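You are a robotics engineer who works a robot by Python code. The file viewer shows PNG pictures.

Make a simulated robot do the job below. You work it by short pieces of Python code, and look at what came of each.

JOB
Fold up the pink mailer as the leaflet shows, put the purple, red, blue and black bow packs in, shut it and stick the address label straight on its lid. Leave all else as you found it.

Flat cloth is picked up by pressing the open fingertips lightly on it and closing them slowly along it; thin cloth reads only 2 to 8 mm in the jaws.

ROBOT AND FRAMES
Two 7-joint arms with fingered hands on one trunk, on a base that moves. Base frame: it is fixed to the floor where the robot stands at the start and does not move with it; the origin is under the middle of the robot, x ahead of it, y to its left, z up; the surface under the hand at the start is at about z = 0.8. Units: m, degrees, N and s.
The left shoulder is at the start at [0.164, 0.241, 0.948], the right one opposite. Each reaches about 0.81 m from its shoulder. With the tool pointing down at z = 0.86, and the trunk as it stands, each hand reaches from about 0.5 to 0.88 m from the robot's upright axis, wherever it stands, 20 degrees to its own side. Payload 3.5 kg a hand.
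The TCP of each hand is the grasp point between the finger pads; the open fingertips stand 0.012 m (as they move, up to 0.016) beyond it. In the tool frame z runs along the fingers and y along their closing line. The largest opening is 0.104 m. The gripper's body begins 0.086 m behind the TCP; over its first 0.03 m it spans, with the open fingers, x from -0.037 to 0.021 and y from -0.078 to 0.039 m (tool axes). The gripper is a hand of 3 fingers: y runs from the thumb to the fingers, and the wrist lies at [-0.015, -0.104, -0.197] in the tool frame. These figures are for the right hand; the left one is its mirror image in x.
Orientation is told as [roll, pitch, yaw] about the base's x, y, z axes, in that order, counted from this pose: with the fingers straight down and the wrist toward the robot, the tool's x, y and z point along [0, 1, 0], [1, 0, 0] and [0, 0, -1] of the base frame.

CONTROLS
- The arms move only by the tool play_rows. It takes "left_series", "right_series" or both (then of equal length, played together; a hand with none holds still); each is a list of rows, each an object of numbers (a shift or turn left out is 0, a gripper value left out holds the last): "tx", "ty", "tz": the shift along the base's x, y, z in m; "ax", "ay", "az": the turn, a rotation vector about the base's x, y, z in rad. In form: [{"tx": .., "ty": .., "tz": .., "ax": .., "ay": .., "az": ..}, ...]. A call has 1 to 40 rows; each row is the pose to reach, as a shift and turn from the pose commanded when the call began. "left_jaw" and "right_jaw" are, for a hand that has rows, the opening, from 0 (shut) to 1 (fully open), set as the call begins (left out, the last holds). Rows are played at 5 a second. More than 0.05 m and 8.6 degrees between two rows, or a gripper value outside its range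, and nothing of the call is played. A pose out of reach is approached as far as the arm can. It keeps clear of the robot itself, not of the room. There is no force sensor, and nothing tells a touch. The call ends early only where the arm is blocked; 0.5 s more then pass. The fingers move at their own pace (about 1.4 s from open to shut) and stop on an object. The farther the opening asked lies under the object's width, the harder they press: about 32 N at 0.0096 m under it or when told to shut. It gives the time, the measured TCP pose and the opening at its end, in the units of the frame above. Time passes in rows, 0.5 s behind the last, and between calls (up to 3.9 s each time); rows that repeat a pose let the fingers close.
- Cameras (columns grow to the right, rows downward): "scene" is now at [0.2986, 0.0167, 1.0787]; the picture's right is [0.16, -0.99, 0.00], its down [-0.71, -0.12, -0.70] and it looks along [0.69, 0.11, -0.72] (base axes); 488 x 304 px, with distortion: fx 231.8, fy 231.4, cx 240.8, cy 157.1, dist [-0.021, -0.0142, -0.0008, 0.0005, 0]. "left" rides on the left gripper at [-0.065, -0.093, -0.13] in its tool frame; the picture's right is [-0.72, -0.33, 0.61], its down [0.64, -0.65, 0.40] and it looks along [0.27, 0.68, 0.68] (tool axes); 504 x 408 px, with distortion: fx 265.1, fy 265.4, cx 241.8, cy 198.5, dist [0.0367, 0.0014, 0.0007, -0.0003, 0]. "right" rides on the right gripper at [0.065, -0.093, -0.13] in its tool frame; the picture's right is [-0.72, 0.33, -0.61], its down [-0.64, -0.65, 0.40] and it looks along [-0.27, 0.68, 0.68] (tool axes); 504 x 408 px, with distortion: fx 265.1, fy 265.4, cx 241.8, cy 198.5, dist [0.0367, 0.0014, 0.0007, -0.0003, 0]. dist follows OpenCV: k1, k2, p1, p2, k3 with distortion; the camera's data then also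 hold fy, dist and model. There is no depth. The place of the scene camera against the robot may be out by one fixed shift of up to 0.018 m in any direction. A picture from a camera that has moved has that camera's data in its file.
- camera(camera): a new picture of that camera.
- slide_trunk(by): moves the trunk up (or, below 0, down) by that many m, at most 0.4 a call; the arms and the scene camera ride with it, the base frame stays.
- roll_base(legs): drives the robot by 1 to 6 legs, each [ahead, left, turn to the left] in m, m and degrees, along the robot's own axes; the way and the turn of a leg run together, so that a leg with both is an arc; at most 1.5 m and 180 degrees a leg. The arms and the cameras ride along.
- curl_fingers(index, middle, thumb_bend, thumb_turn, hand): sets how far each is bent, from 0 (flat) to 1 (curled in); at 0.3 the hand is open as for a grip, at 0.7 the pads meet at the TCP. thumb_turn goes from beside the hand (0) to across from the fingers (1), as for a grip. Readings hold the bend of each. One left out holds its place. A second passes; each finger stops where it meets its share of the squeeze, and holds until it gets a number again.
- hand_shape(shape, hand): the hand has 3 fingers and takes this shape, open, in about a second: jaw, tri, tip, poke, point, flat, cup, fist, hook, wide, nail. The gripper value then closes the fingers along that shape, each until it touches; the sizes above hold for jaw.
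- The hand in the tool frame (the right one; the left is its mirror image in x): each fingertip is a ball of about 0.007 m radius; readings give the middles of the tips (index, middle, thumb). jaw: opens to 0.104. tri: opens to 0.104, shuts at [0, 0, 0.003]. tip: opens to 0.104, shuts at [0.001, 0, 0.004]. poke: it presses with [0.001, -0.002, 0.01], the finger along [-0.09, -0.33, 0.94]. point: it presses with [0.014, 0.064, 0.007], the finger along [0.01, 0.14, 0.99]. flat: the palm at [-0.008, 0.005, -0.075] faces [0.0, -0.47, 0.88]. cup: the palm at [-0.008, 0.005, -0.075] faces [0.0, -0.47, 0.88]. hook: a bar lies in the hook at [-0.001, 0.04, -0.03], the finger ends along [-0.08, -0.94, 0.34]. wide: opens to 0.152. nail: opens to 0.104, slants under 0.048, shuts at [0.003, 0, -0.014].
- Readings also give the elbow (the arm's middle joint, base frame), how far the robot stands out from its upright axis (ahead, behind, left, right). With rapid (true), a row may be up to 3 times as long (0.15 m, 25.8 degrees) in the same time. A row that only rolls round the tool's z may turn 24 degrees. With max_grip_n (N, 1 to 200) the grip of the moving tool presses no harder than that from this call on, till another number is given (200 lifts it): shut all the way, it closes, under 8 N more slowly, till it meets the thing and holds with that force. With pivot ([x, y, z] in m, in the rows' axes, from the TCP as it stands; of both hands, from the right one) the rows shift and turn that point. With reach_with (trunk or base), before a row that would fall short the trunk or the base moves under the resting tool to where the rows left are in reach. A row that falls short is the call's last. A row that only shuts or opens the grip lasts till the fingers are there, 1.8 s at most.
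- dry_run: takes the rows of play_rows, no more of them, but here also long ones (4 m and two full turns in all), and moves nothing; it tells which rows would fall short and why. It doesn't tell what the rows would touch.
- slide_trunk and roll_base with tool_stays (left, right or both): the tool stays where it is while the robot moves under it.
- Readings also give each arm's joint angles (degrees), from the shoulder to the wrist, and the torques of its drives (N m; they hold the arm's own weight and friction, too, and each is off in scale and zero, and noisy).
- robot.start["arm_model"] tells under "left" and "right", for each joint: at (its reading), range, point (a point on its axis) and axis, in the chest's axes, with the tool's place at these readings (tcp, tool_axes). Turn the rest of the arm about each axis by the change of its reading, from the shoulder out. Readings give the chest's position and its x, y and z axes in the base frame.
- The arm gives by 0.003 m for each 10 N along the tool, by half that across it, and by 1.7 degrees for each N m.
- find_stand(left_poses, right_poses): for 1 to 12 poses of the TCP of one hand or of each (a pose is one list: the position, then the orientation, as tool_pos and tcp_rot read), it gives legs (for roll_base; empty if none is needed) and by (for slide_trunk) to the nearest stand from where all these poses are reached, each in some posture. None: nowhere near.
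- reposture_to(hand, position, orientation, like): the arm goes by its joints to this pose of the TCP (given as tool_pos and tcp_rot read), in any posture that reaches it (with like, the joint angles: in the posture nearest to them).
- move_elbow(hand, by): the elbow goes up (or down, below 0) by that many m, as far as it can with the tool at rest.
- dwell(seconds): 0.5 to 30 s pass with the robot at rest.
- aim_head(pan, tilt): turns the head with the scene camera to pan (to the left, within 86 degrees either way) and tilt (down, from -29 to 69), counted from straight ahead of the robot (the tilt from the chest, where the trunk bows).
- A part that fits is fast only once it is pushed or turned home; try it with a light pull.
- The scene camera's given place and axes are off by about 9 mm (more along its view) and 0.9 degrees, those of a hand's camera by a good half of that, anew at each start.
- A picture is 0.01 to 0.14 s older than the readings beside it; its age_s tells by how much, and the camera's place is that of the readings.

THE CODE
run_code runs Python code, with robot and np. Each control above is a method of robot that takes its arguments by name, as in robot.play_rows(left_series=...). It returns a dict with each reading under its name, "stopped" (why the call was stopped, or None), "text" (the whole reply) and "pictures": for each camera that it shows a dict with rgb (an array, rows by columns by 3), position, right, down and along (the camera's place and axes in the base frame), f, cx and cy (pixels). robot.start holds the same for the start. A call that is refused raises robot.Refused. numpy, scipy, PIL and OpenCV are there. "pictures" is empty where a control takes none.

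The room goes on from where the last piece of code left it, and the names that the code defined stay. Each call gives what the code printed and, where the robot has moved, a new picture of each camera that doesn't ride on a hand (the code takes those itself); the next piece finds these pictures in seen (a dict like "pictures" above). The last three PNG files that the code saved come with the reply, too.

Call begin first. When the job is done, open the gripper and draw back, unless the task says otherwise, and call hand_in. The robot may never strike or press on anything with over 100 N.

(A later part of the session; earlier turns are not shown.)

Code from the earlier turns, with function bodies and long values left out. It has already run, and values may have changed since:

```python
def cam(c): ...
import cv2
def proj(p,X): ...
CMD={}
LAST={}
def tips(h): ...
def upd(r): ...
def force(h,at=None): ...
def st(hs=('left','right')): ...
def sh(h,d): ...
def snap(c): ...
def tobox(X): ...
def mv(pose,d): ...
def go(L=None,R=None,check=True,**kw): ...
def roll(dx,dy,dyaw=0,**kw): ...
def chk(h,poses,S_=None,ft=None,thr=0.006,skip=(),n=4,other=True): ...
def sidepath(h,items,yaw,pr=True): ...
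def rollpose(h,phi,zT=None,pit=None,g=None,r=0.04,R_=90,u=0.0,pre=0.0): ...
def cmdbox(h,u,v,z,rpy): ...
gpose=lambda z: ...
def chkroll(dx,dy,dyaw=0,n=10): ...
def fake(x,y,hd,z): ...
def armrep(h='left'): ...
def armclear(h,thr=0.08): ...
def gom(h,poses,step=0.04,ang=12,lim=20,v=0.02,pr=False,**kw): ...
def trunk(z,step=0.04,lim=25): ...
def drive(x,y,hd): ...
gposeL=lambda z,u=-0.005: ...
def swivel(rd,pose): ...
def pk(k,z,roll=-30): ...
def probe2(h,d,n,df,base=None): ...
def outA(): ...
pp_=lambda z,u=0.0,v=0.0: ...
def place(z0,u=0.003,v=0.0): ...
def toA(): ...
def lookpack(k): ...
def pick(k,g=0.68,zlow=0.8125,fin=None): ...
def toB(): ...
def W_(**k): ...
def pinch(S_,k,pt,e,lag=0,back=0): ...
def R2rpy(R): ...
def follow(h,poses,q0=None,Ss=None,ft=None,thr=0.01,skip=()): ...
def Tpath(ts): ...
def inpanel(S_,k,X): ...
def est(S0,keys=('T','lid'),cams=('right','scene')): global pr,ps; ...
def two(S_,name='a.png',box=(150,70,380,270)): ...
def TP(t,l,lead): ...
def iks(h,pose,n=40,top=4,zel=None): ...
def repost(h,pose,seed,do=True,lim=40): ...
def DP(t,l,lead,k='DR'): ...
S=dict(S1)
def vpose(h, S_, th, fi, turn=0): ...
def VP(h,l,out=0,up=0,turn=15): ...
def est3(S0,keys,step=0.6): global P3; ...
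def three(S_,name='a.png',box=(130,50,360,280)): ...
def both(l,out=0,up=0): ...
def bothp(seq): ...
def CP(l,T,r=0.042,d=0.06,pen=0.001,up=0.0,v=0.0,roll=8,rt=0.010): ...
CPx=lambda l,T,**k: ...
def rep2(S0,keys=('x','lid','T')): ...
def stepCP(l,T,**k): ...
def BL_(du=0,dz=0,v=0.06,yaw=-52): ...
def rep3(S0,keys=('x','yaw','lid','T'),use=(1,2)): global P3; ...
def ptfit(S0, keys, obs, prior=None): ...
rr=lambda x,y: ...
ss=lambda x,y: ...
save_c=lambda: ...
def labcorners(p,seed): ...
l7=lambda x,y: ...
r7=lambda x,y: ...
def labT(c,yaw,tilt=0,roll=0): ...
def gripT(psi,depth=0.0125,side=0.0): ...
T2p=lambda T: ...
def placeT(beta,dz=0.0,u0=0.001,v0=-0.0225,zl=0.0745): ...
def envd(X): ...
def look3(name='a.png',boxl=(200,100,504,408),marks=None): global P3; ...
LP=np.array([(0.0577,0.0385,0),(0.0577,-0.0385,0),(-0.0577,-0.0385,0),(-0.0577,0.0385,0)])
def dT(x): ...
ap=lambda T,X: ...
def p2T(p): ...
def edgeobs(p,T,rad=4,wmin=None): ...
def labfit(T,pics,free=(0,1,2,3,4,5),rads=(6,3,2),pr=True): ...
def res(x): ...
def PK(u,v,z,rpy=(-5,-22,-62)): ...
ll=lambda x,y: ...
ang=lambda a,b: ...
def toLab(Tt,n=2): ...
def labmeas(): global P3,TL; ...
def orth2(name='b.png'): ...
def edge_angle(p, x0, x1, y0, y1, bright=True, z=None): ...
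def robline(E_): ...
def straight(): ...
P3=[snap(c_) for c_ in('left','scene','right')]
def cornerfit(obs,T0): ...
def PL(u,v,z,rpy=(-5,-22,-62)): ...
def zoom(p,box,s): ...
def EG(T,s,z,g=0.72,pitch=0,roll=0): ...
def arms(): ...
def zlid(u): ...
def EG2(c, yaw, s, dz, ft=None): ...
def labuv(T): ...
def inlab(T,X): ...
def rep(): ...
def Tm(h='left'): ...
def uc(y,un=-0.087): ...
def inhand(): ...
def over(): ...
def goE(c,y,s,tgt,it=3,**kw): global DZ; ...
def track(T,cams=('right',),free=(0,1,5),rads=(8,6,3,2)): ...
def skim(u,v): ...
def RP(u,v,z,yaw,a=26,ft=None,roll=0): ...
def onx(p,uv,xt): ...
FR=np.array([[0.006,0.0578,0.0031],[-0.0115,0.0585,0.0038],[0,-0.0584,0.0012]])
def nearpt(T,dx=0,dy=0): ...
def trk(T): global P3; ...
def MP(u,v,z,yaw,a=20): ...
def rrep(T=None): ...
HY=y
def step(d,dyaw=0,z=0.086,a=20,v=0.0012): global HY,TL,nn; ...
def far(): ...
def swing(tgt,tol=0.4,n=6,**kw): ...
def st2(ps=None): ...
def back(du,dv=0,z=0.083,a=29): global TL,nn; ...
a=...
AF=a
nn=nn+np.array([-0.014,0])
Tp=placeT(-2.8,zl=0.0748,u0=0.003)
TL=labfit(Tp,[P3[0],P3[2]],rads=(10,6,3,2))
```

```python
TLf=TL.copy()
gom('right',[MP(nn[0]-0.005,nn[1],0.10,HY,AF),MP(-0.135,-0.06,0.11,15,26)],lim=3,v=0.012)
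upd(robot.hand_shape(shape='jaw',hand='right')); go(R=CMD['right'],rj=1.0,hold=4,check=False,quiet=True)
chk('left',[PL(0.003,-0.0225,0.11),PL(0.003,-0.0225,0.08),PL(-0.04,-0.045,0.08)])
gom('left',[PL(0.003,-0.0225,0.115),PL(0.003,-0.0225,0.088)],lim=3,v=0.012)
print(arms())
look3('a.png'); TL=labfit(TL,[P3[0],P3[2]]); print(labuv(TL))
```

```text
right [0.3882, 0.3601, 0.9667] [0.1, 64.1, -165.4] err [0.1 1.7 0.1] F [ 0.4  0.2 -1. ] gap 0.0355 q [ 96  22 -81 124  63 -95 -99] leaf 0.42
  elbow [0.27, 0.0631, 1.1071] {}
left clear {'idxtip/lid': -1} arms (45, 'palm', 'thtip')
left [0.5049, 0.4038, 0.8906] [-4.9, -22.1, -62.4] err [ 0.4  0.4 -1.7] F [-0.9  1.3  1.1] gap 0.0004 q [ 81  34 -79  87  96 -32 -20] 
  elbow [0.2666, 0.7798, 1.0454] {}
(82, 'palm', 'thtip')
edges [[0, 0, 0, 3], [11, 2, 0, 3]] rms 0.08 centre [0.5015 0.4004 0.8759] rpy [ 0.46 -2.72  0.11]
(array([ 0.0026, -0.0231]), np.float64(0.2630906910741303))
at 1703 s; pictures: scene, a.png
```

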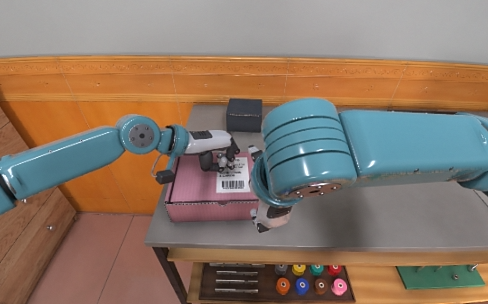

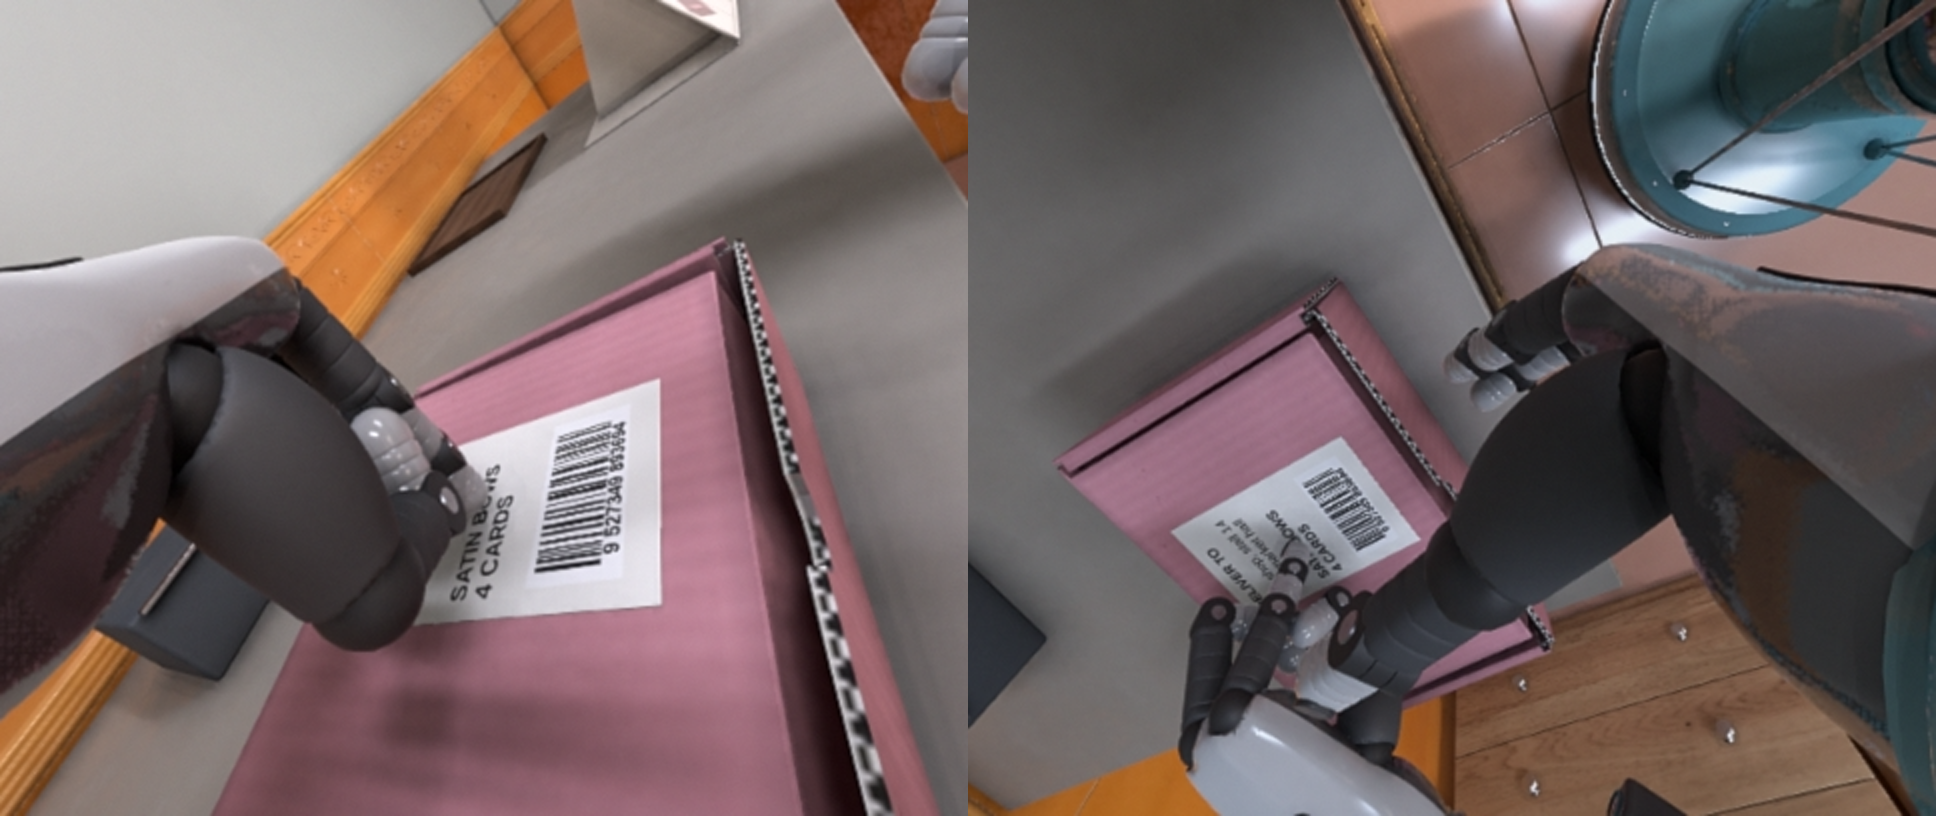

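```python
REF=P3[2]['rgb'].copy()
PTS={'farR':rr(1171,531),'nearR':rr(1341,437),'nearL':rr(1419,539),'boxRR':rr(1066,468),'boxFR':rr(1310,318)}
def moved(rgb=None):
    rgb=cam('right')['rgb'] if rgb is None else rgb
    g0=cv2.cvtColor(REF,cv2.COLOR_RGB2GRAY); g1=cv2.cvtColor(np.ascontiguousarray(rgb),cv2.COLOR_RGB2GRAY)
    g1=np.clip(g1.astype('f4')*g0[200:260,60:110].mean()/g1[200:260,60:110].mean(),0,255).astype('u1')
    p0=np.array(list(PTS.values()),'f4').reshape(-1,1,2)
    p1,s_,_=cv2.calcOpticalFlowPyrLK(g0,g1,p0,None,winSize=(15,15),maxLevel=1)
    return {k:np.round(d,1).tolist() for k,d in zip(PTS,(p1-p0).reshape(-1,2).astype(float))}
def press(u,v,F=8,hold=1.5,pr=True):
    z0=zlid(u)+0.007
    go(L=[PL(u,v,z0+0.010),PL(u,v,z0+0.003)],v=0.01,quiet=True,check=False); f0=force('left')
    for z in np.arange(z0+0.001,z0-0.012,-0.001):
        go(L=PL(u,v,z),quiet=True,check=False); f=force('left')-f0
        if pr: print('%.4f'%z,np.round(tobox(tips('left')[0]),4),np.round(f,1),moved())
        if f[2]>F: break
    upd(robot.dwell(seconds=hold)); print('pressed',np.round(tobox(tips('left')[0]),4),np.round(force('left')-f0,1),moved())
    go(L=PL(u,v,z0+0.010),v=0.004,quiet=True,check=False); print('lifted',moved())
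press(0.003,-0.0225)
look3('a.png')
```

```text
0.0793 [ 0.004  -0.0209  0.0767] [-0.3 -0.6  1.4] {'farR': [-0.2, 0.0], 'nearR': [-0.2, 0.0], 'nearL': [-0.2, 0.0], 'boxRR': [-0.2, 0.0], 'boxFR': [-0.3, 0.1]}
0.0783 [ 0.0058 -0.0242  0.0764] [-0.3  1.   2.9] {'farR': [-0.2, -0.1], 'nearR': [-0.2, -0.2], 'nearL': [-0.2, -0.1], 'boxRR': [-0.3, -0.0], 'boxFR': [-0.4, -0.1]}
0.0772 [ 0.0054 -0.021   0.0755] [ 1.6 -2.   2.9] {'farR': [0.2, 0.1], 'nearR': [0.2, -0.0], 'nearL': [-0.0, -0.1], 'boxRR': [0.1, 0.2], 'boxFR': [-0.0, 0.2]}
0.0762 [ 0.0054 -0.0216  0.0766] [-0.6 -0.2  4.9] {'farR': [-0.2, -0.2], 'nearR': [-0.2, -0.1], 'nearL': [-0.2, -0.1], 'boxRR': [-0.3, -0.0], 'boxFR': [-0.4, 0.0]}
0.0752 [ 0.0058 -0.0226  0.077 ] [-0.6 -1.5  6.4] {'farR': [-0.1, -0.1], 'nearR': [-0.3, -0.1], 'nearL': [-0.2, -0.1], 'boxRR': [-0.3, 0.1], 'boxFR': [-0.5, 0.2]}
0.0742 [ 0.0059 -0.0221  0.0769] [-0.4 -0.2  8.2] {'farR': [-0.2, -0.2], 'nearR': [-0.4, -0.2], 'nearL': [-0.3, -0.1], 'boxRR': [-0.3, -0.0], 'boxFR': [-0.6, 0.1]}
pressed [ 0.0036 -0.0233  0.0777] [ 2.1 -2.4  6.3] {'farR': [-0.1, -0.1], 'nearR': [-0.1, -0.1], 'nearL': [-0.1, -0.1], 'boxRR': [-0.0, 0.0], 'boxFR': [-0.3, 0.2]}
lifted {'farR': [0.0, -0.1], 'nearR': [0.2, -0.3], 'nearL': [0.0, -0.2], 'boxRR': [0.1, -0.2], 'boxFR': [-0.0, -0.1]}
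at 1714 s; pictures: scene, a.png
```

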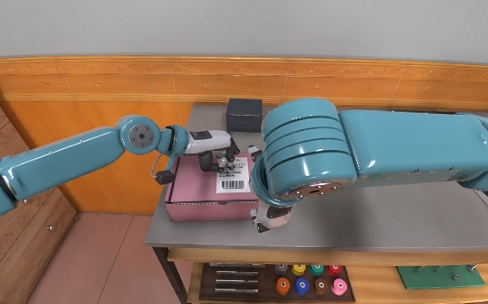

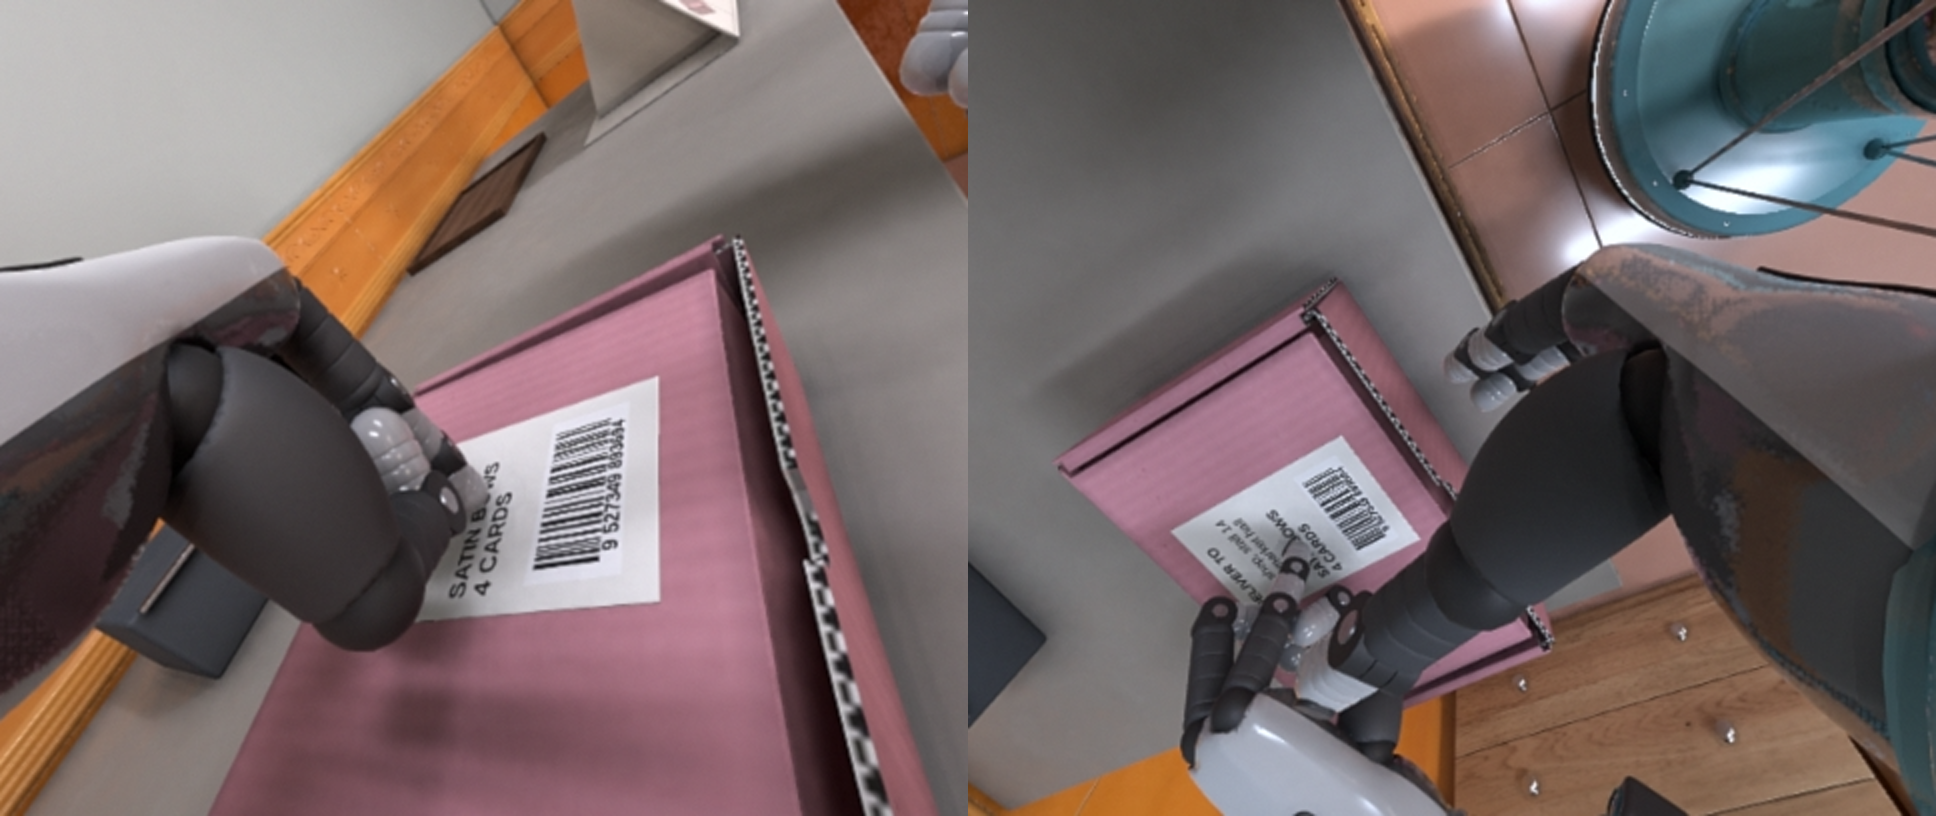

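```python
for u,v in ((0.043,0.001),(0.043,-0.046),(-0.037,-0.046),(-0.037,0.001)):
    press(u,v,F=7,hold=1.0,pr=False); print(arms())
gom('left',[PL(0.02,0.0,0.11),PL(0.073,-0.0225,0.10)],lim=3,v=0.015)
print(moved())
look3('a.png')
```

```text
pressed [0.0453 0.0023 0.079 ] [-1.   0.3  9.4] {'farR': [-2.9, 12.2], 'nearR': [-0.4, 0.2], 'nearL': [-0.3, 0.1], 'boxRR': [-0.3, -0.1], 'boxFR': [-0.6, 0.2]}
lifted {'farR': [-2.6, 11.7], 'nearR': [0.2, -0.4], 'nearL': [0.1, -0.2], 'boxRR': [0.0, -0.1], 'boxFR': [-0.0, -0.1]}
(125, 'palm', 'thtip')
pressed [ 0.045  -0.0457  0.0787] [-1.9  2.3  8.5] {'farR': [8.2, -5.3], 'nearR': [-0.4, -0.2], 'nearL': [-0.3, 0.1], 'boxRR': [-0.4, -0.1], 'boxFR': [-0.6, 0.1]}
lifted {'farR': [1.0, -0.6], 'nearR': [0.2, -0.4], 'nearL': [0.1, -0.3], 'boxRR': [-0.0, -0.1], 'boxFR': [-0.0, -0.1]}
(89, 'cam', 'thtip')
pressed [-0.0352 -0.0452  0.0768] [-0.9  0.9  8.8] {'farR': [-2.1, 0.6], 'nearR': [-0.5, 0.1], 'nearL': [-9.1, -11.1], 'boxRR': [-0.2, -0.0], 'boxFR': [-0.5, 0.1]}
lifted {'farR': [-1.1, 0.0], 'nearR': [0.2, -0.2], 'nearL': [-4.1, -4.7], 'boxRR': [0.2, -0.3], 'boxFR': [0.1, -0.2]}
(44, 'palm', 'thtip')
pressed [-0.0363  0.0029  0.0767] [-3.1  1.9  8. ] {'farR': [-4.5, 12.4], 'nearR': [-0.3, -0.3], 'nearL': [-1.4, -1.0], 'boxRR': [-0.3, -0.0], 'boxFR': [-0.7, 0.1]}
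lifted {'farR': [-6.0, 3.6], 'nearR': [0.1, -0.3], 'nearL': [-0.7, -0.7], 'boxRR': [0.1, -0.2], 'boxFR': [-0.1, -0.2]}
(71, 'idx', 'thtip')
left [0.5745, 0.4029, 0.9039] [-5.0, -22.0, -62.4] err [-0.  -0.3 -0.4] F [ 0.3 -0.3 -0.1] gap 0.0004 q [ 83  23 -72  62 108 -42 -40] 
  elbow [0.2904, 0.723, 1.047] {}
{'farR': [-5.5, 3.2], 'nearR': [0.0, -0.1], 'nearL': [0.1, -0.1], 'boxRR': [-0.1, 0.0], 'boxFR': [-0.1, -0.0]}
at 1750 s; pictures: scene, a.png
```

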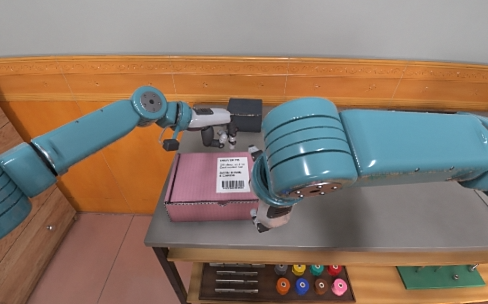

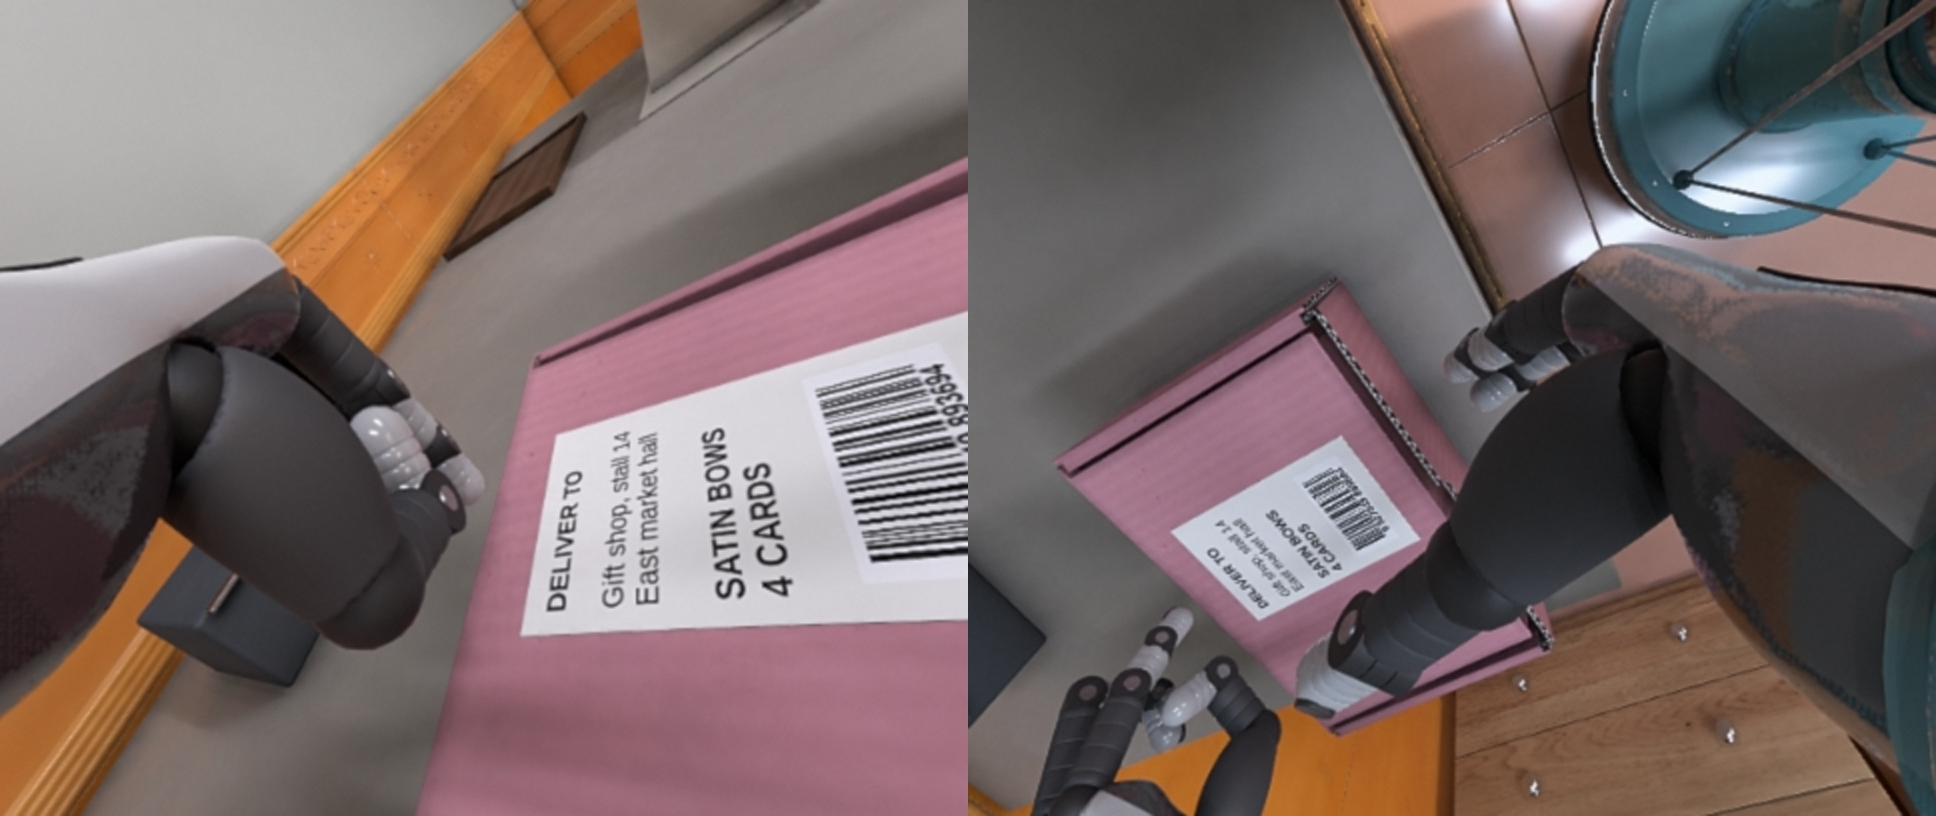

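```python
REF=P3[2]['rgb'].copy(); PTS.pop('farR')
go(L=[PL(0.072,-0.0225,0.088),PL(0.072,-0.0225,0.084)],v=0.005,quiet=True); f0=force('left'); ft1=np.array(LAST['left_fingertips'][0])
for z in np.arange(0.083,0.077,-0.0008):
    go(L=PL(0.072,-0.0225,z),quiet=True,check=False); f=force('left')-f0
    if f[2]>1.8: break
print(z,np.round(f,1))
for u in (0.068,0.064,0.061,0.058,0.055,0.052):
    go(L=PL(u,-0.0225,z+0.05*(u-0.072)),v=0.002,quiet=True,check=False); m=moved()
    print(np.round(tobox(tips('left')[0]),4),np.round(force('left')-f0,1),m)
    if abs(m['nearR'][0]-m['boxFR'][0])>1.5 or abs(m['boxFR'][0])>3: break
look3('a.png')
```

```text
0.07900000000000003 [ 1.3 -1.7  2.1]
[ 0.0684 -0.0195  0.0805] [ 2.2 -0.8  3. ] {'nearR': [-0.1, 0.1], 'nearL': [-0.1, 0.0], 'boxRR': [-0.1, 0.0], 'boxFR': [-0.2, 0.1]}
[ 0.0657 -0.0216  0.0796] [2.4 0.4 4.2] {'nearR': [-0.1, -0.0], 'nearL': [-0.1, -0.0], 'boxRR': [-0.1, -0.1], 'boxFR': [-0.2, 0.0]}
[ 0.0633 -0.0204  0.0797] [ 2.3 -1.2  3. ] {'nearR': [0.0, 0.0], 'nearL': [-0.1, -0.0], 'boxRR': [0.1, -0.0], 'boxFR': [-0.1, 0.1]}
[ 0.0607 -0.0215  0.0792] [ 3.1 -1.9  4.5] {'nearR': [2.2, 0.1], 'nearL': [0.8, -0.4], 'boxRR': [2.2, -0.3], 'boxFR': [2.6, 0.1]}
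[ 0.0494 -0.0142  0.0821] [ 2.5 -2.   4.2] {'nearR': [15.6, -1.2], 'nearL': [8.0, -8.2], 'boxRR': [15.4, -1.7], 'boxFR': [4.7, 6.8]}
at 1762 s; pictures: scene, a.png
```

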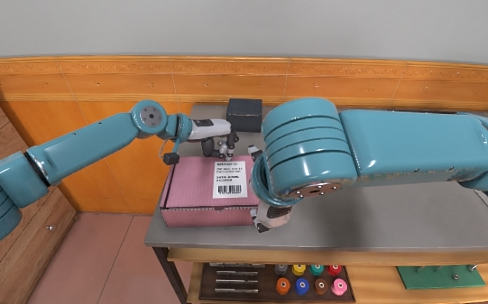

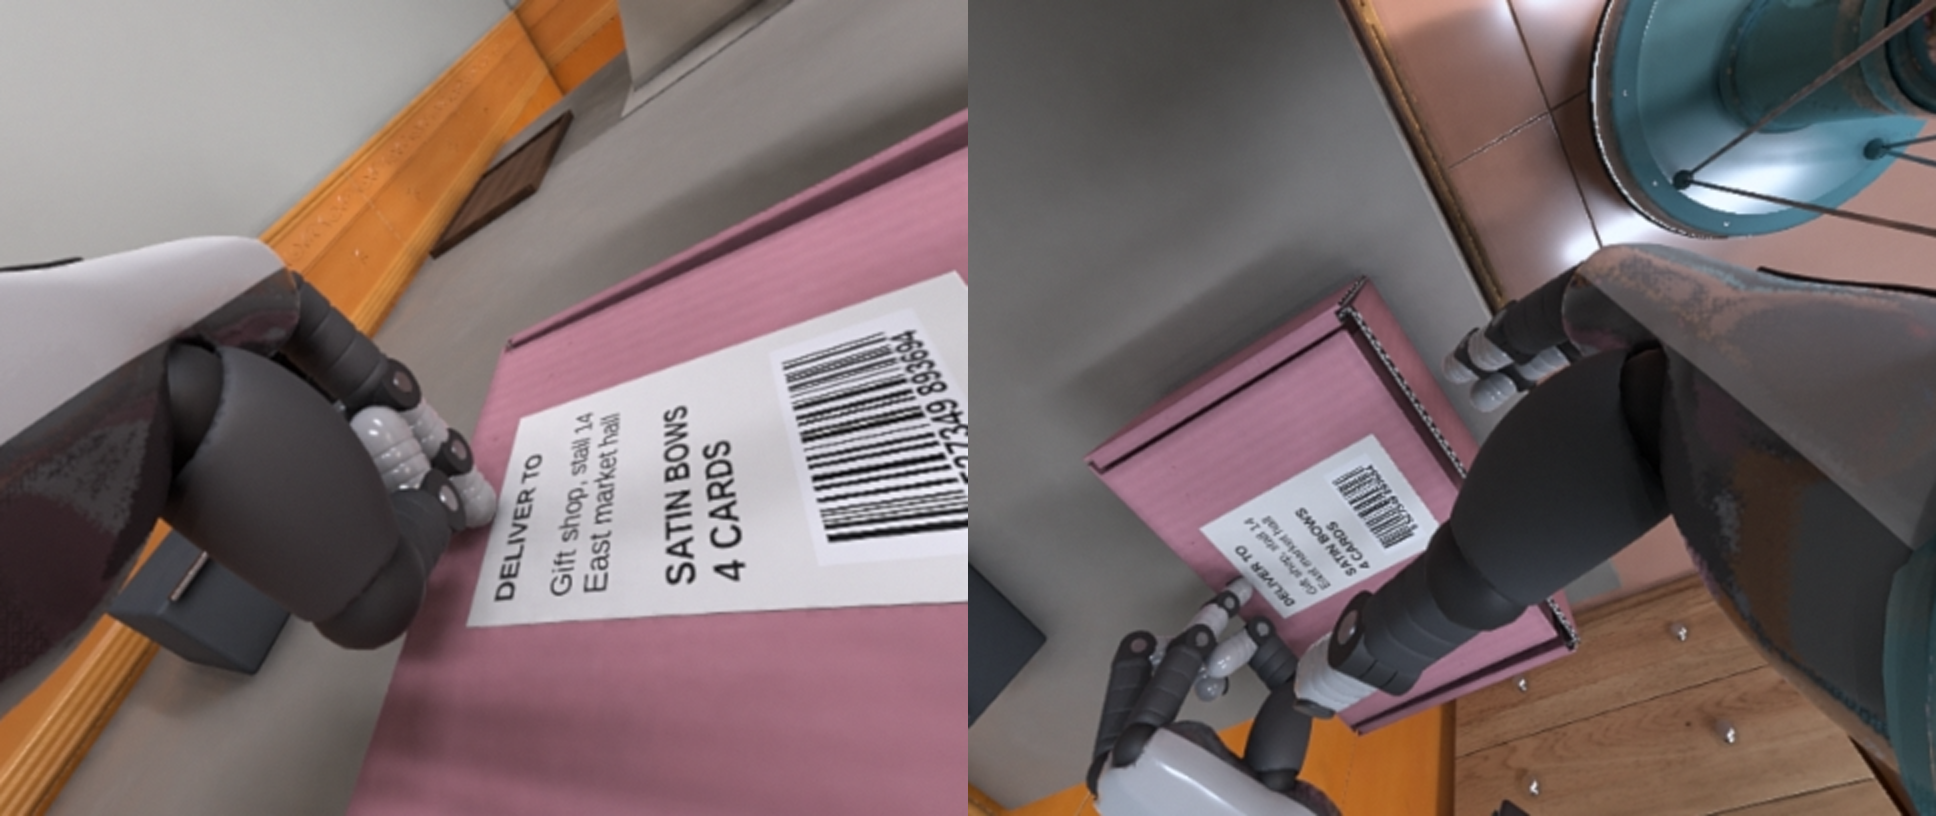

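```python
go(L=sh('left',[0.002,0,0.012]),v=0.004,quiet=True,check=False)
gom('left',[PL(0.03,0.06,0.14)],lim=3,v=0.015)
look3('a.png')
Tp=TLf.copy(); Tp[:2,3]+=[-0.011,0.007]
TL=labfit(Tp,[P3[0],P3[2]],rads=(10,8,6,3,2))
xf=ap(TL,[[0.0577,0,0]])[0]
for p,r_ in ((P3[2],(0.33,0.47)),(P3[0],(0.33,0.39))):
    print(p['cam'],'label far',robline(edge_angle(p,xf[0]-0.006,xf[0]+0.006,xf[1]-0.034,xf[1]+0.03)),'box rear',robline(edge_angle(p,xf[0]+0.012,xf[0]+0.034,*r_,bright=False)))
orth2('b.png')
```

```text
left [0.5316, 0.4859, 0.9419] [-4.9, -22.2, -62.3] err [-0.2  0.  -2.4] F [ 0.6 -0.5 -0.3] gap 0.0004 q [ 85  42 -72  82 110 -43 -34] 
  elbow [0.2573, 0.8107, 1.0676] {}
edges [[20, 20, 20, 20], [20, 20, 18, 17]] rms 0.20 centre [0.4878 0.4085 0.875 ] rpy [ 0.02 -1.66 -0.48]
right label far (np.float64(-0.26), np.float64(0.5453), 33) box rear (np.float64(-0.01), np.float64(0.5677), 70)
left label far (np.float64(-0.62), np.float64(0.5451), 33) box rear (np.float64(-0.73), np.float64(0.5676), 30)
at 1770 s; pictures: scene, a.png, b.png
```

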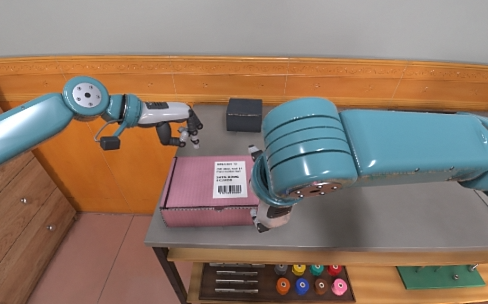

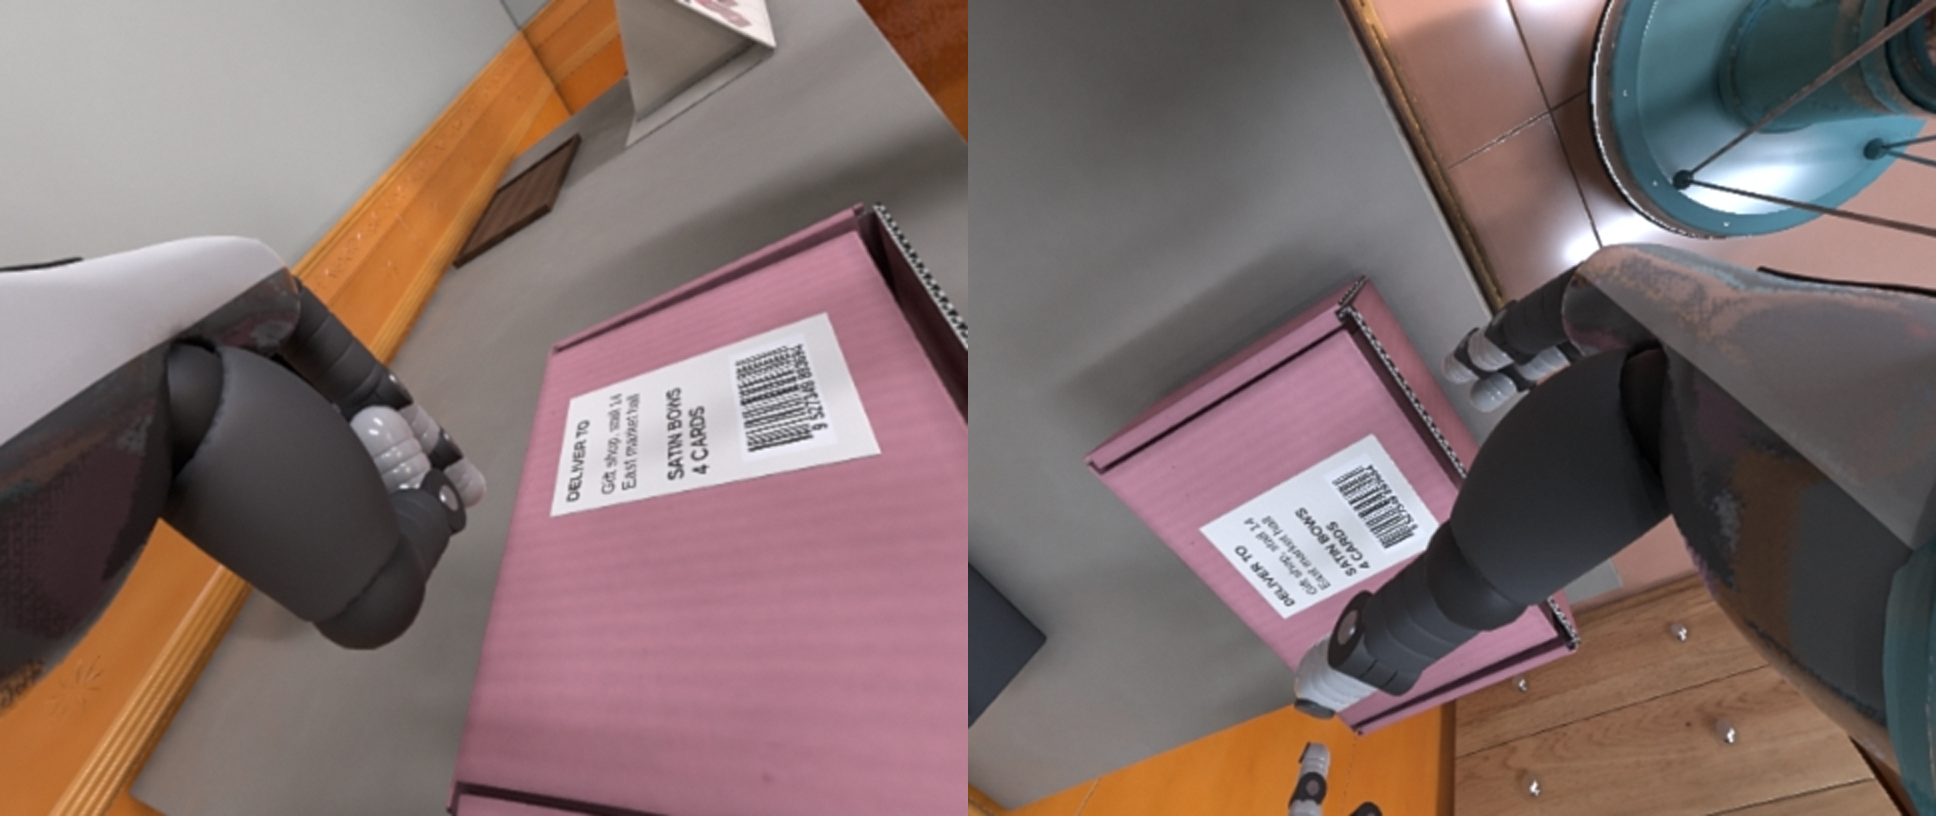

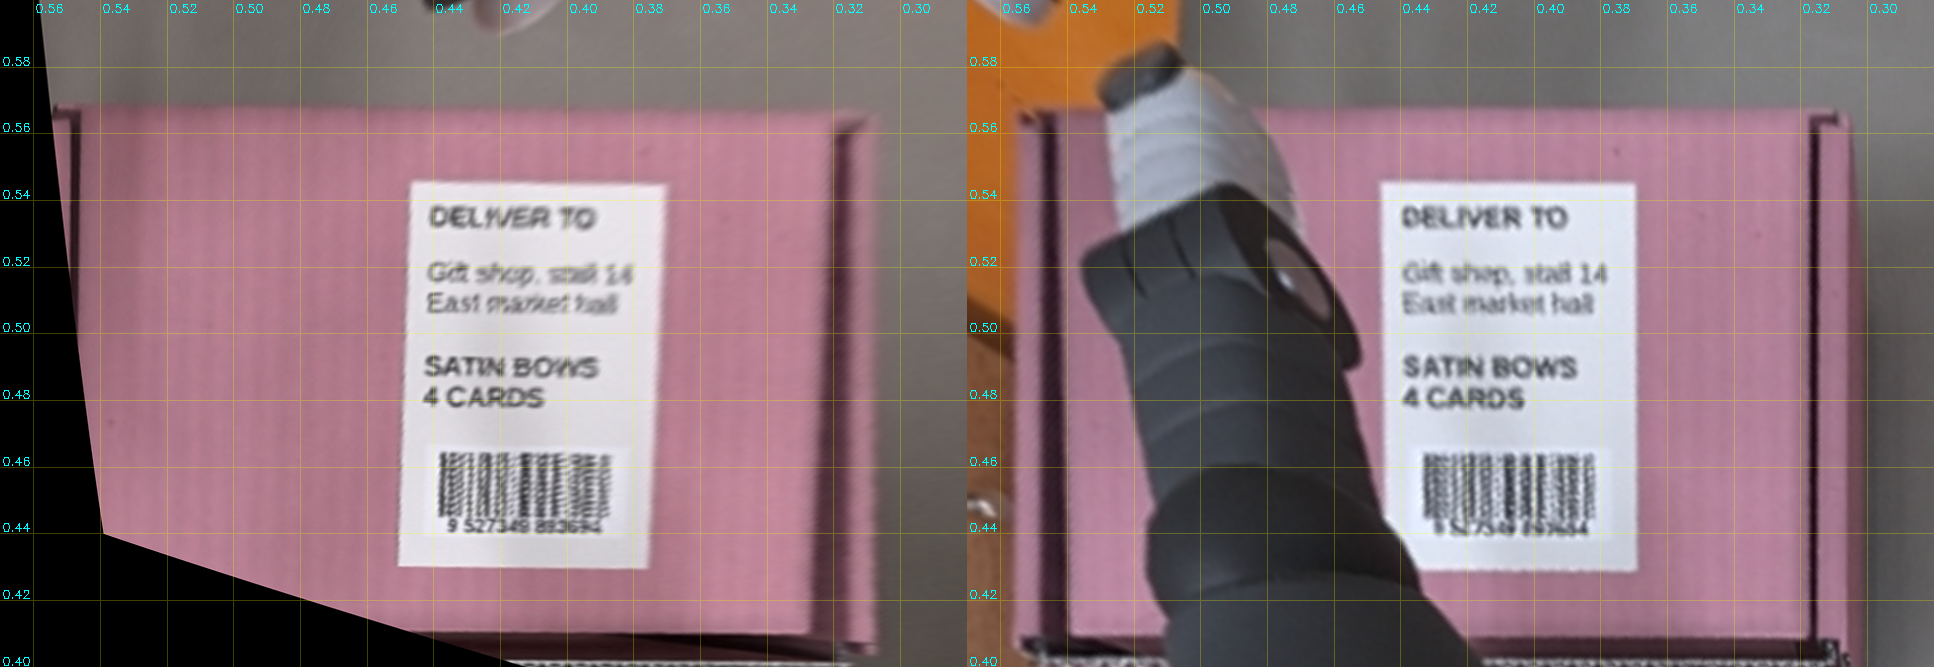

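```python
S['x']+=0.4878-0.5031; S['y']+=0.4085-0.4008; S['yaw']=-0.4
print(labuv(TL))
gom('right',[RP(-0.125,-0.05,0.10,12,26,FR),RP(-0.115,-0.045,0.05,5,24,FR)],lim=3,v=0.012)
go(R=RP(-0.094,-0.04,0.05,3,24,FR),v=0.003)
print(np.round([tobox(x) for x in tips('right')],4))
chk('left',[PL(0.072,-0.0225,0.10),PL(0.072,-0.0225,0.08),PL(0.04,-0.0225,0.08)])
look3('a.png')
```

```text
(array([ 0.0043, -0.0227]), np.float64(-0.0770233158008159))
right [0.3901, 0.3863, 0.9069] [0.6, 66.1, -174.9] err [1.1 0.4 0.4] F [-0.4  0.3 -0. ] gap 0.0966 q [ 91  12 -90 117  51 -96 -85] leaf 0.44
  elbow [0.2824, 0.1133, 1.0703] {}
right [0.4104, 0.3909, 0.9081] [0.7, 66.0, -176.9] err [0.4 0.9 1.6] F [-0.9 -0.2  0.1] gap 0.0966 q [ 91  10 -89 111  51 -95 -87] leaf 0.45
[[-0.0935 -0.0481  0.051 ]
 [-0.0937 -0.0306  0.0508]
 [-0.0476 -0.0392  0.1589]]
left clear {'idxtip/B': 2, 'idxtip/lid': -2} arms (65, 'palm', 'thtip')
at 1778 s; pictures: scene, a.png
```

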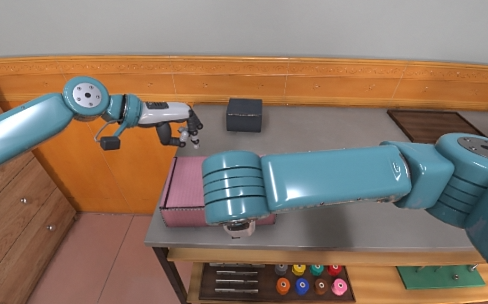

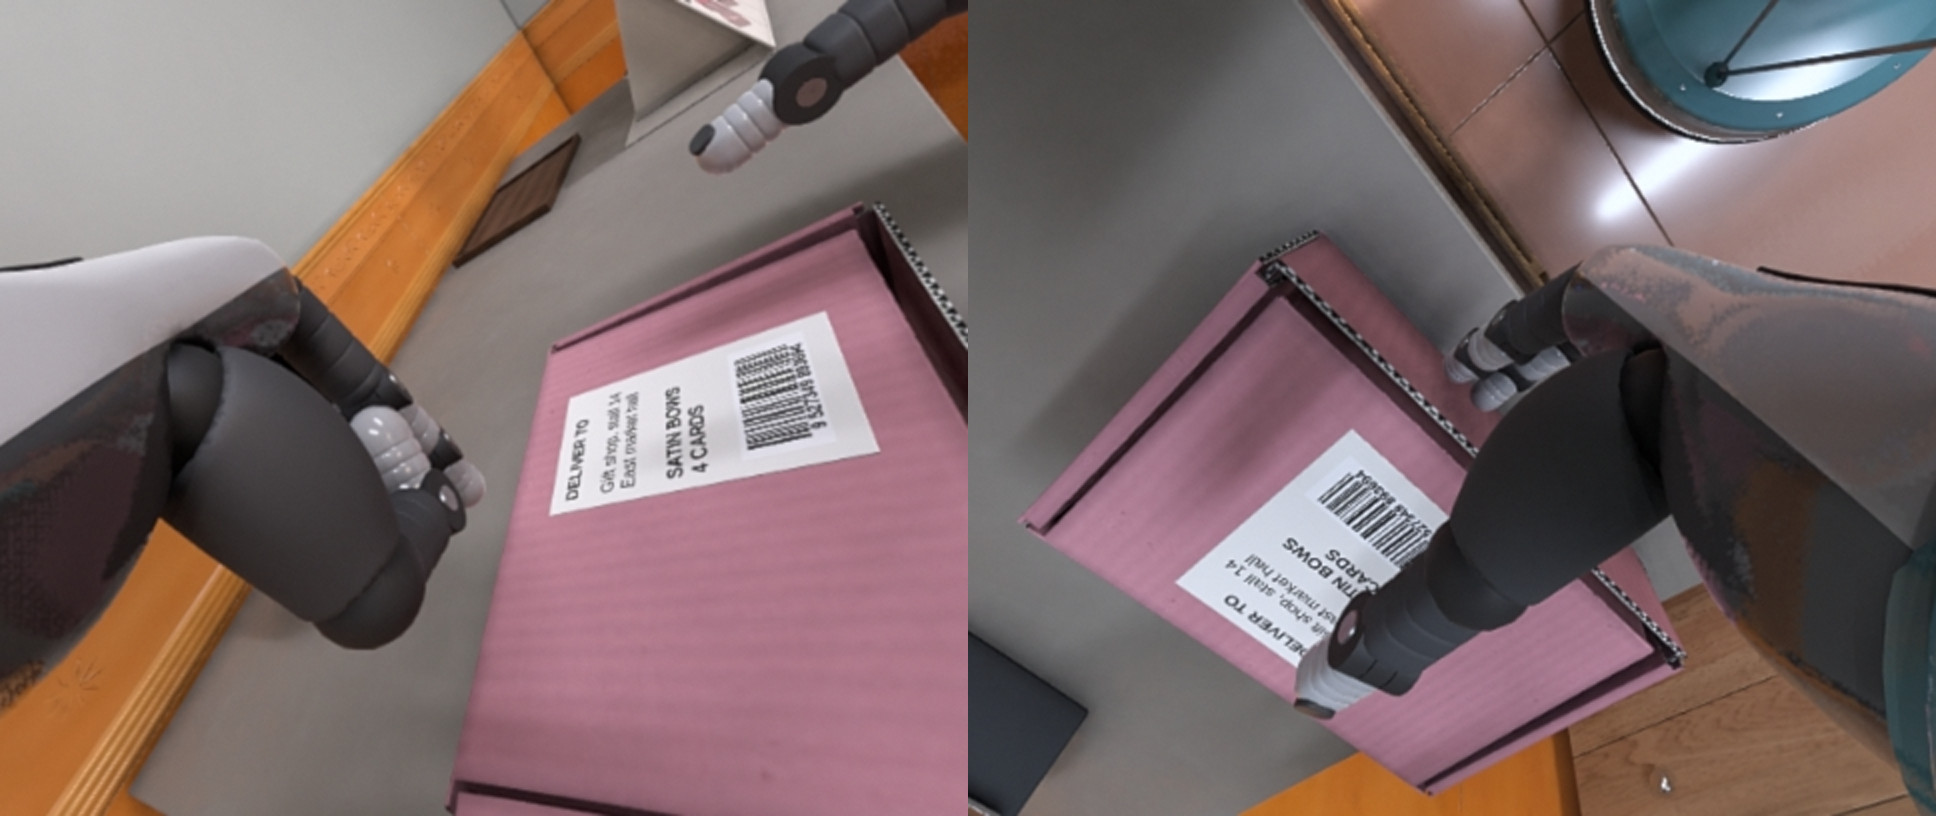

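```python
go(R=RP(-0.0915,-0.04,0.05,3,24,FR),v=0.002,quiet=True)
gom('left',[PL(0.072,-0.03,0.11),PL(0.072,-0.03,0.085)],lim=0,v=0.012)
pr_=snap('right'); REF=pr_['rgb'].copy()
PTS={'nearR':proj(pr_,ap(TL,LP[[2]]))[0],'bar':proj(pr_,ap(TL,[[-0.03,-0.025,0]]))[0],'boxFR':rr(1272,268),'boxRR':rr(1030,525)}
f0=force('left')
for z in np.arange(0.083,0.077,-0.0006):
    go(L=PL(0.072,-0.03,z),quiet=True,check=False); f=force('left')-f0
    if f[2]>1.3: break
print(z,np.round(f,1))
for u in np.arange(0.068,0.043,-0.003):
    go(L=PL(u,-0.03,z+0.03*(u-0.072)),v=0.002,quiet=True,check=False); m=moved()
    print(np.round(tobox(tips('left')[0]),4),np.round(force('left')-f0,1),m)
    if np.hypot(*(np.array(m['nearR'])-m['boxFR']))>3 or np.hypot(*m['boxFR'])>6: break
look3('a.png')
```

```text
left [0.5575, 0.4033, 0.8882] [-4.9, -22.0, -62.3] err [-0.6  0.2 -1.1] F [-0.8  0.8  0.8] gap 0.0004 q [ 82  26 -74  68 107 -38 -37] 
  elbow [0.2828, 0.7357, 1.0424] {}
0.07999999999999999 [0.1 0.  2.8]
[ 0.071  -0.0309  0.0822] [ 1.9 -0.4  2.2] {'nearR': [-0.1, -0.0], 'bar': [0.0, -0.1], 'boxFR': [-0.1, -0.1], 'boxRR': [-0.2, -0.1]}
[ 0.0683 -0.0296  0.0804] [ 2.7 -1.7  2.5] {'nearR': [0.1, 0.1], 'bar': [-0.1, 0.2], 'boxFR': [0.0, 0.2], 'boxRR': [0.2, 0.1]}
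[ 0.0668 -0.0312  0.0794] [ 2.6 -1.4  3.3] {'nearR': [-0.1, 0.0], 'bar': [0.1, -0.1], 'boxFR': [-0.1, -0.0], 'boxRR': [0.1, -0.1]}
[ 0.0616 -0.0289  0.0798] [ 2.5 -1.2  1.7] {'nearR': [2.6, -1.4], 'bar': [1.7, -0.8], 'boxFR': [3.2, -2.0], 'boxRR': [1.5, -1.8]}
[ 0.0568 -0.0287  0.078 ] [ 2.1 -0.9  2. ] {'nearR': [5.3, -2.7], 'bar': [4.9, -2.7], 'boxFR': [6.6, -4.0], 'boxRR': [3.2, -3.5]}
at 1792 s; pictures: scene, a.png
```

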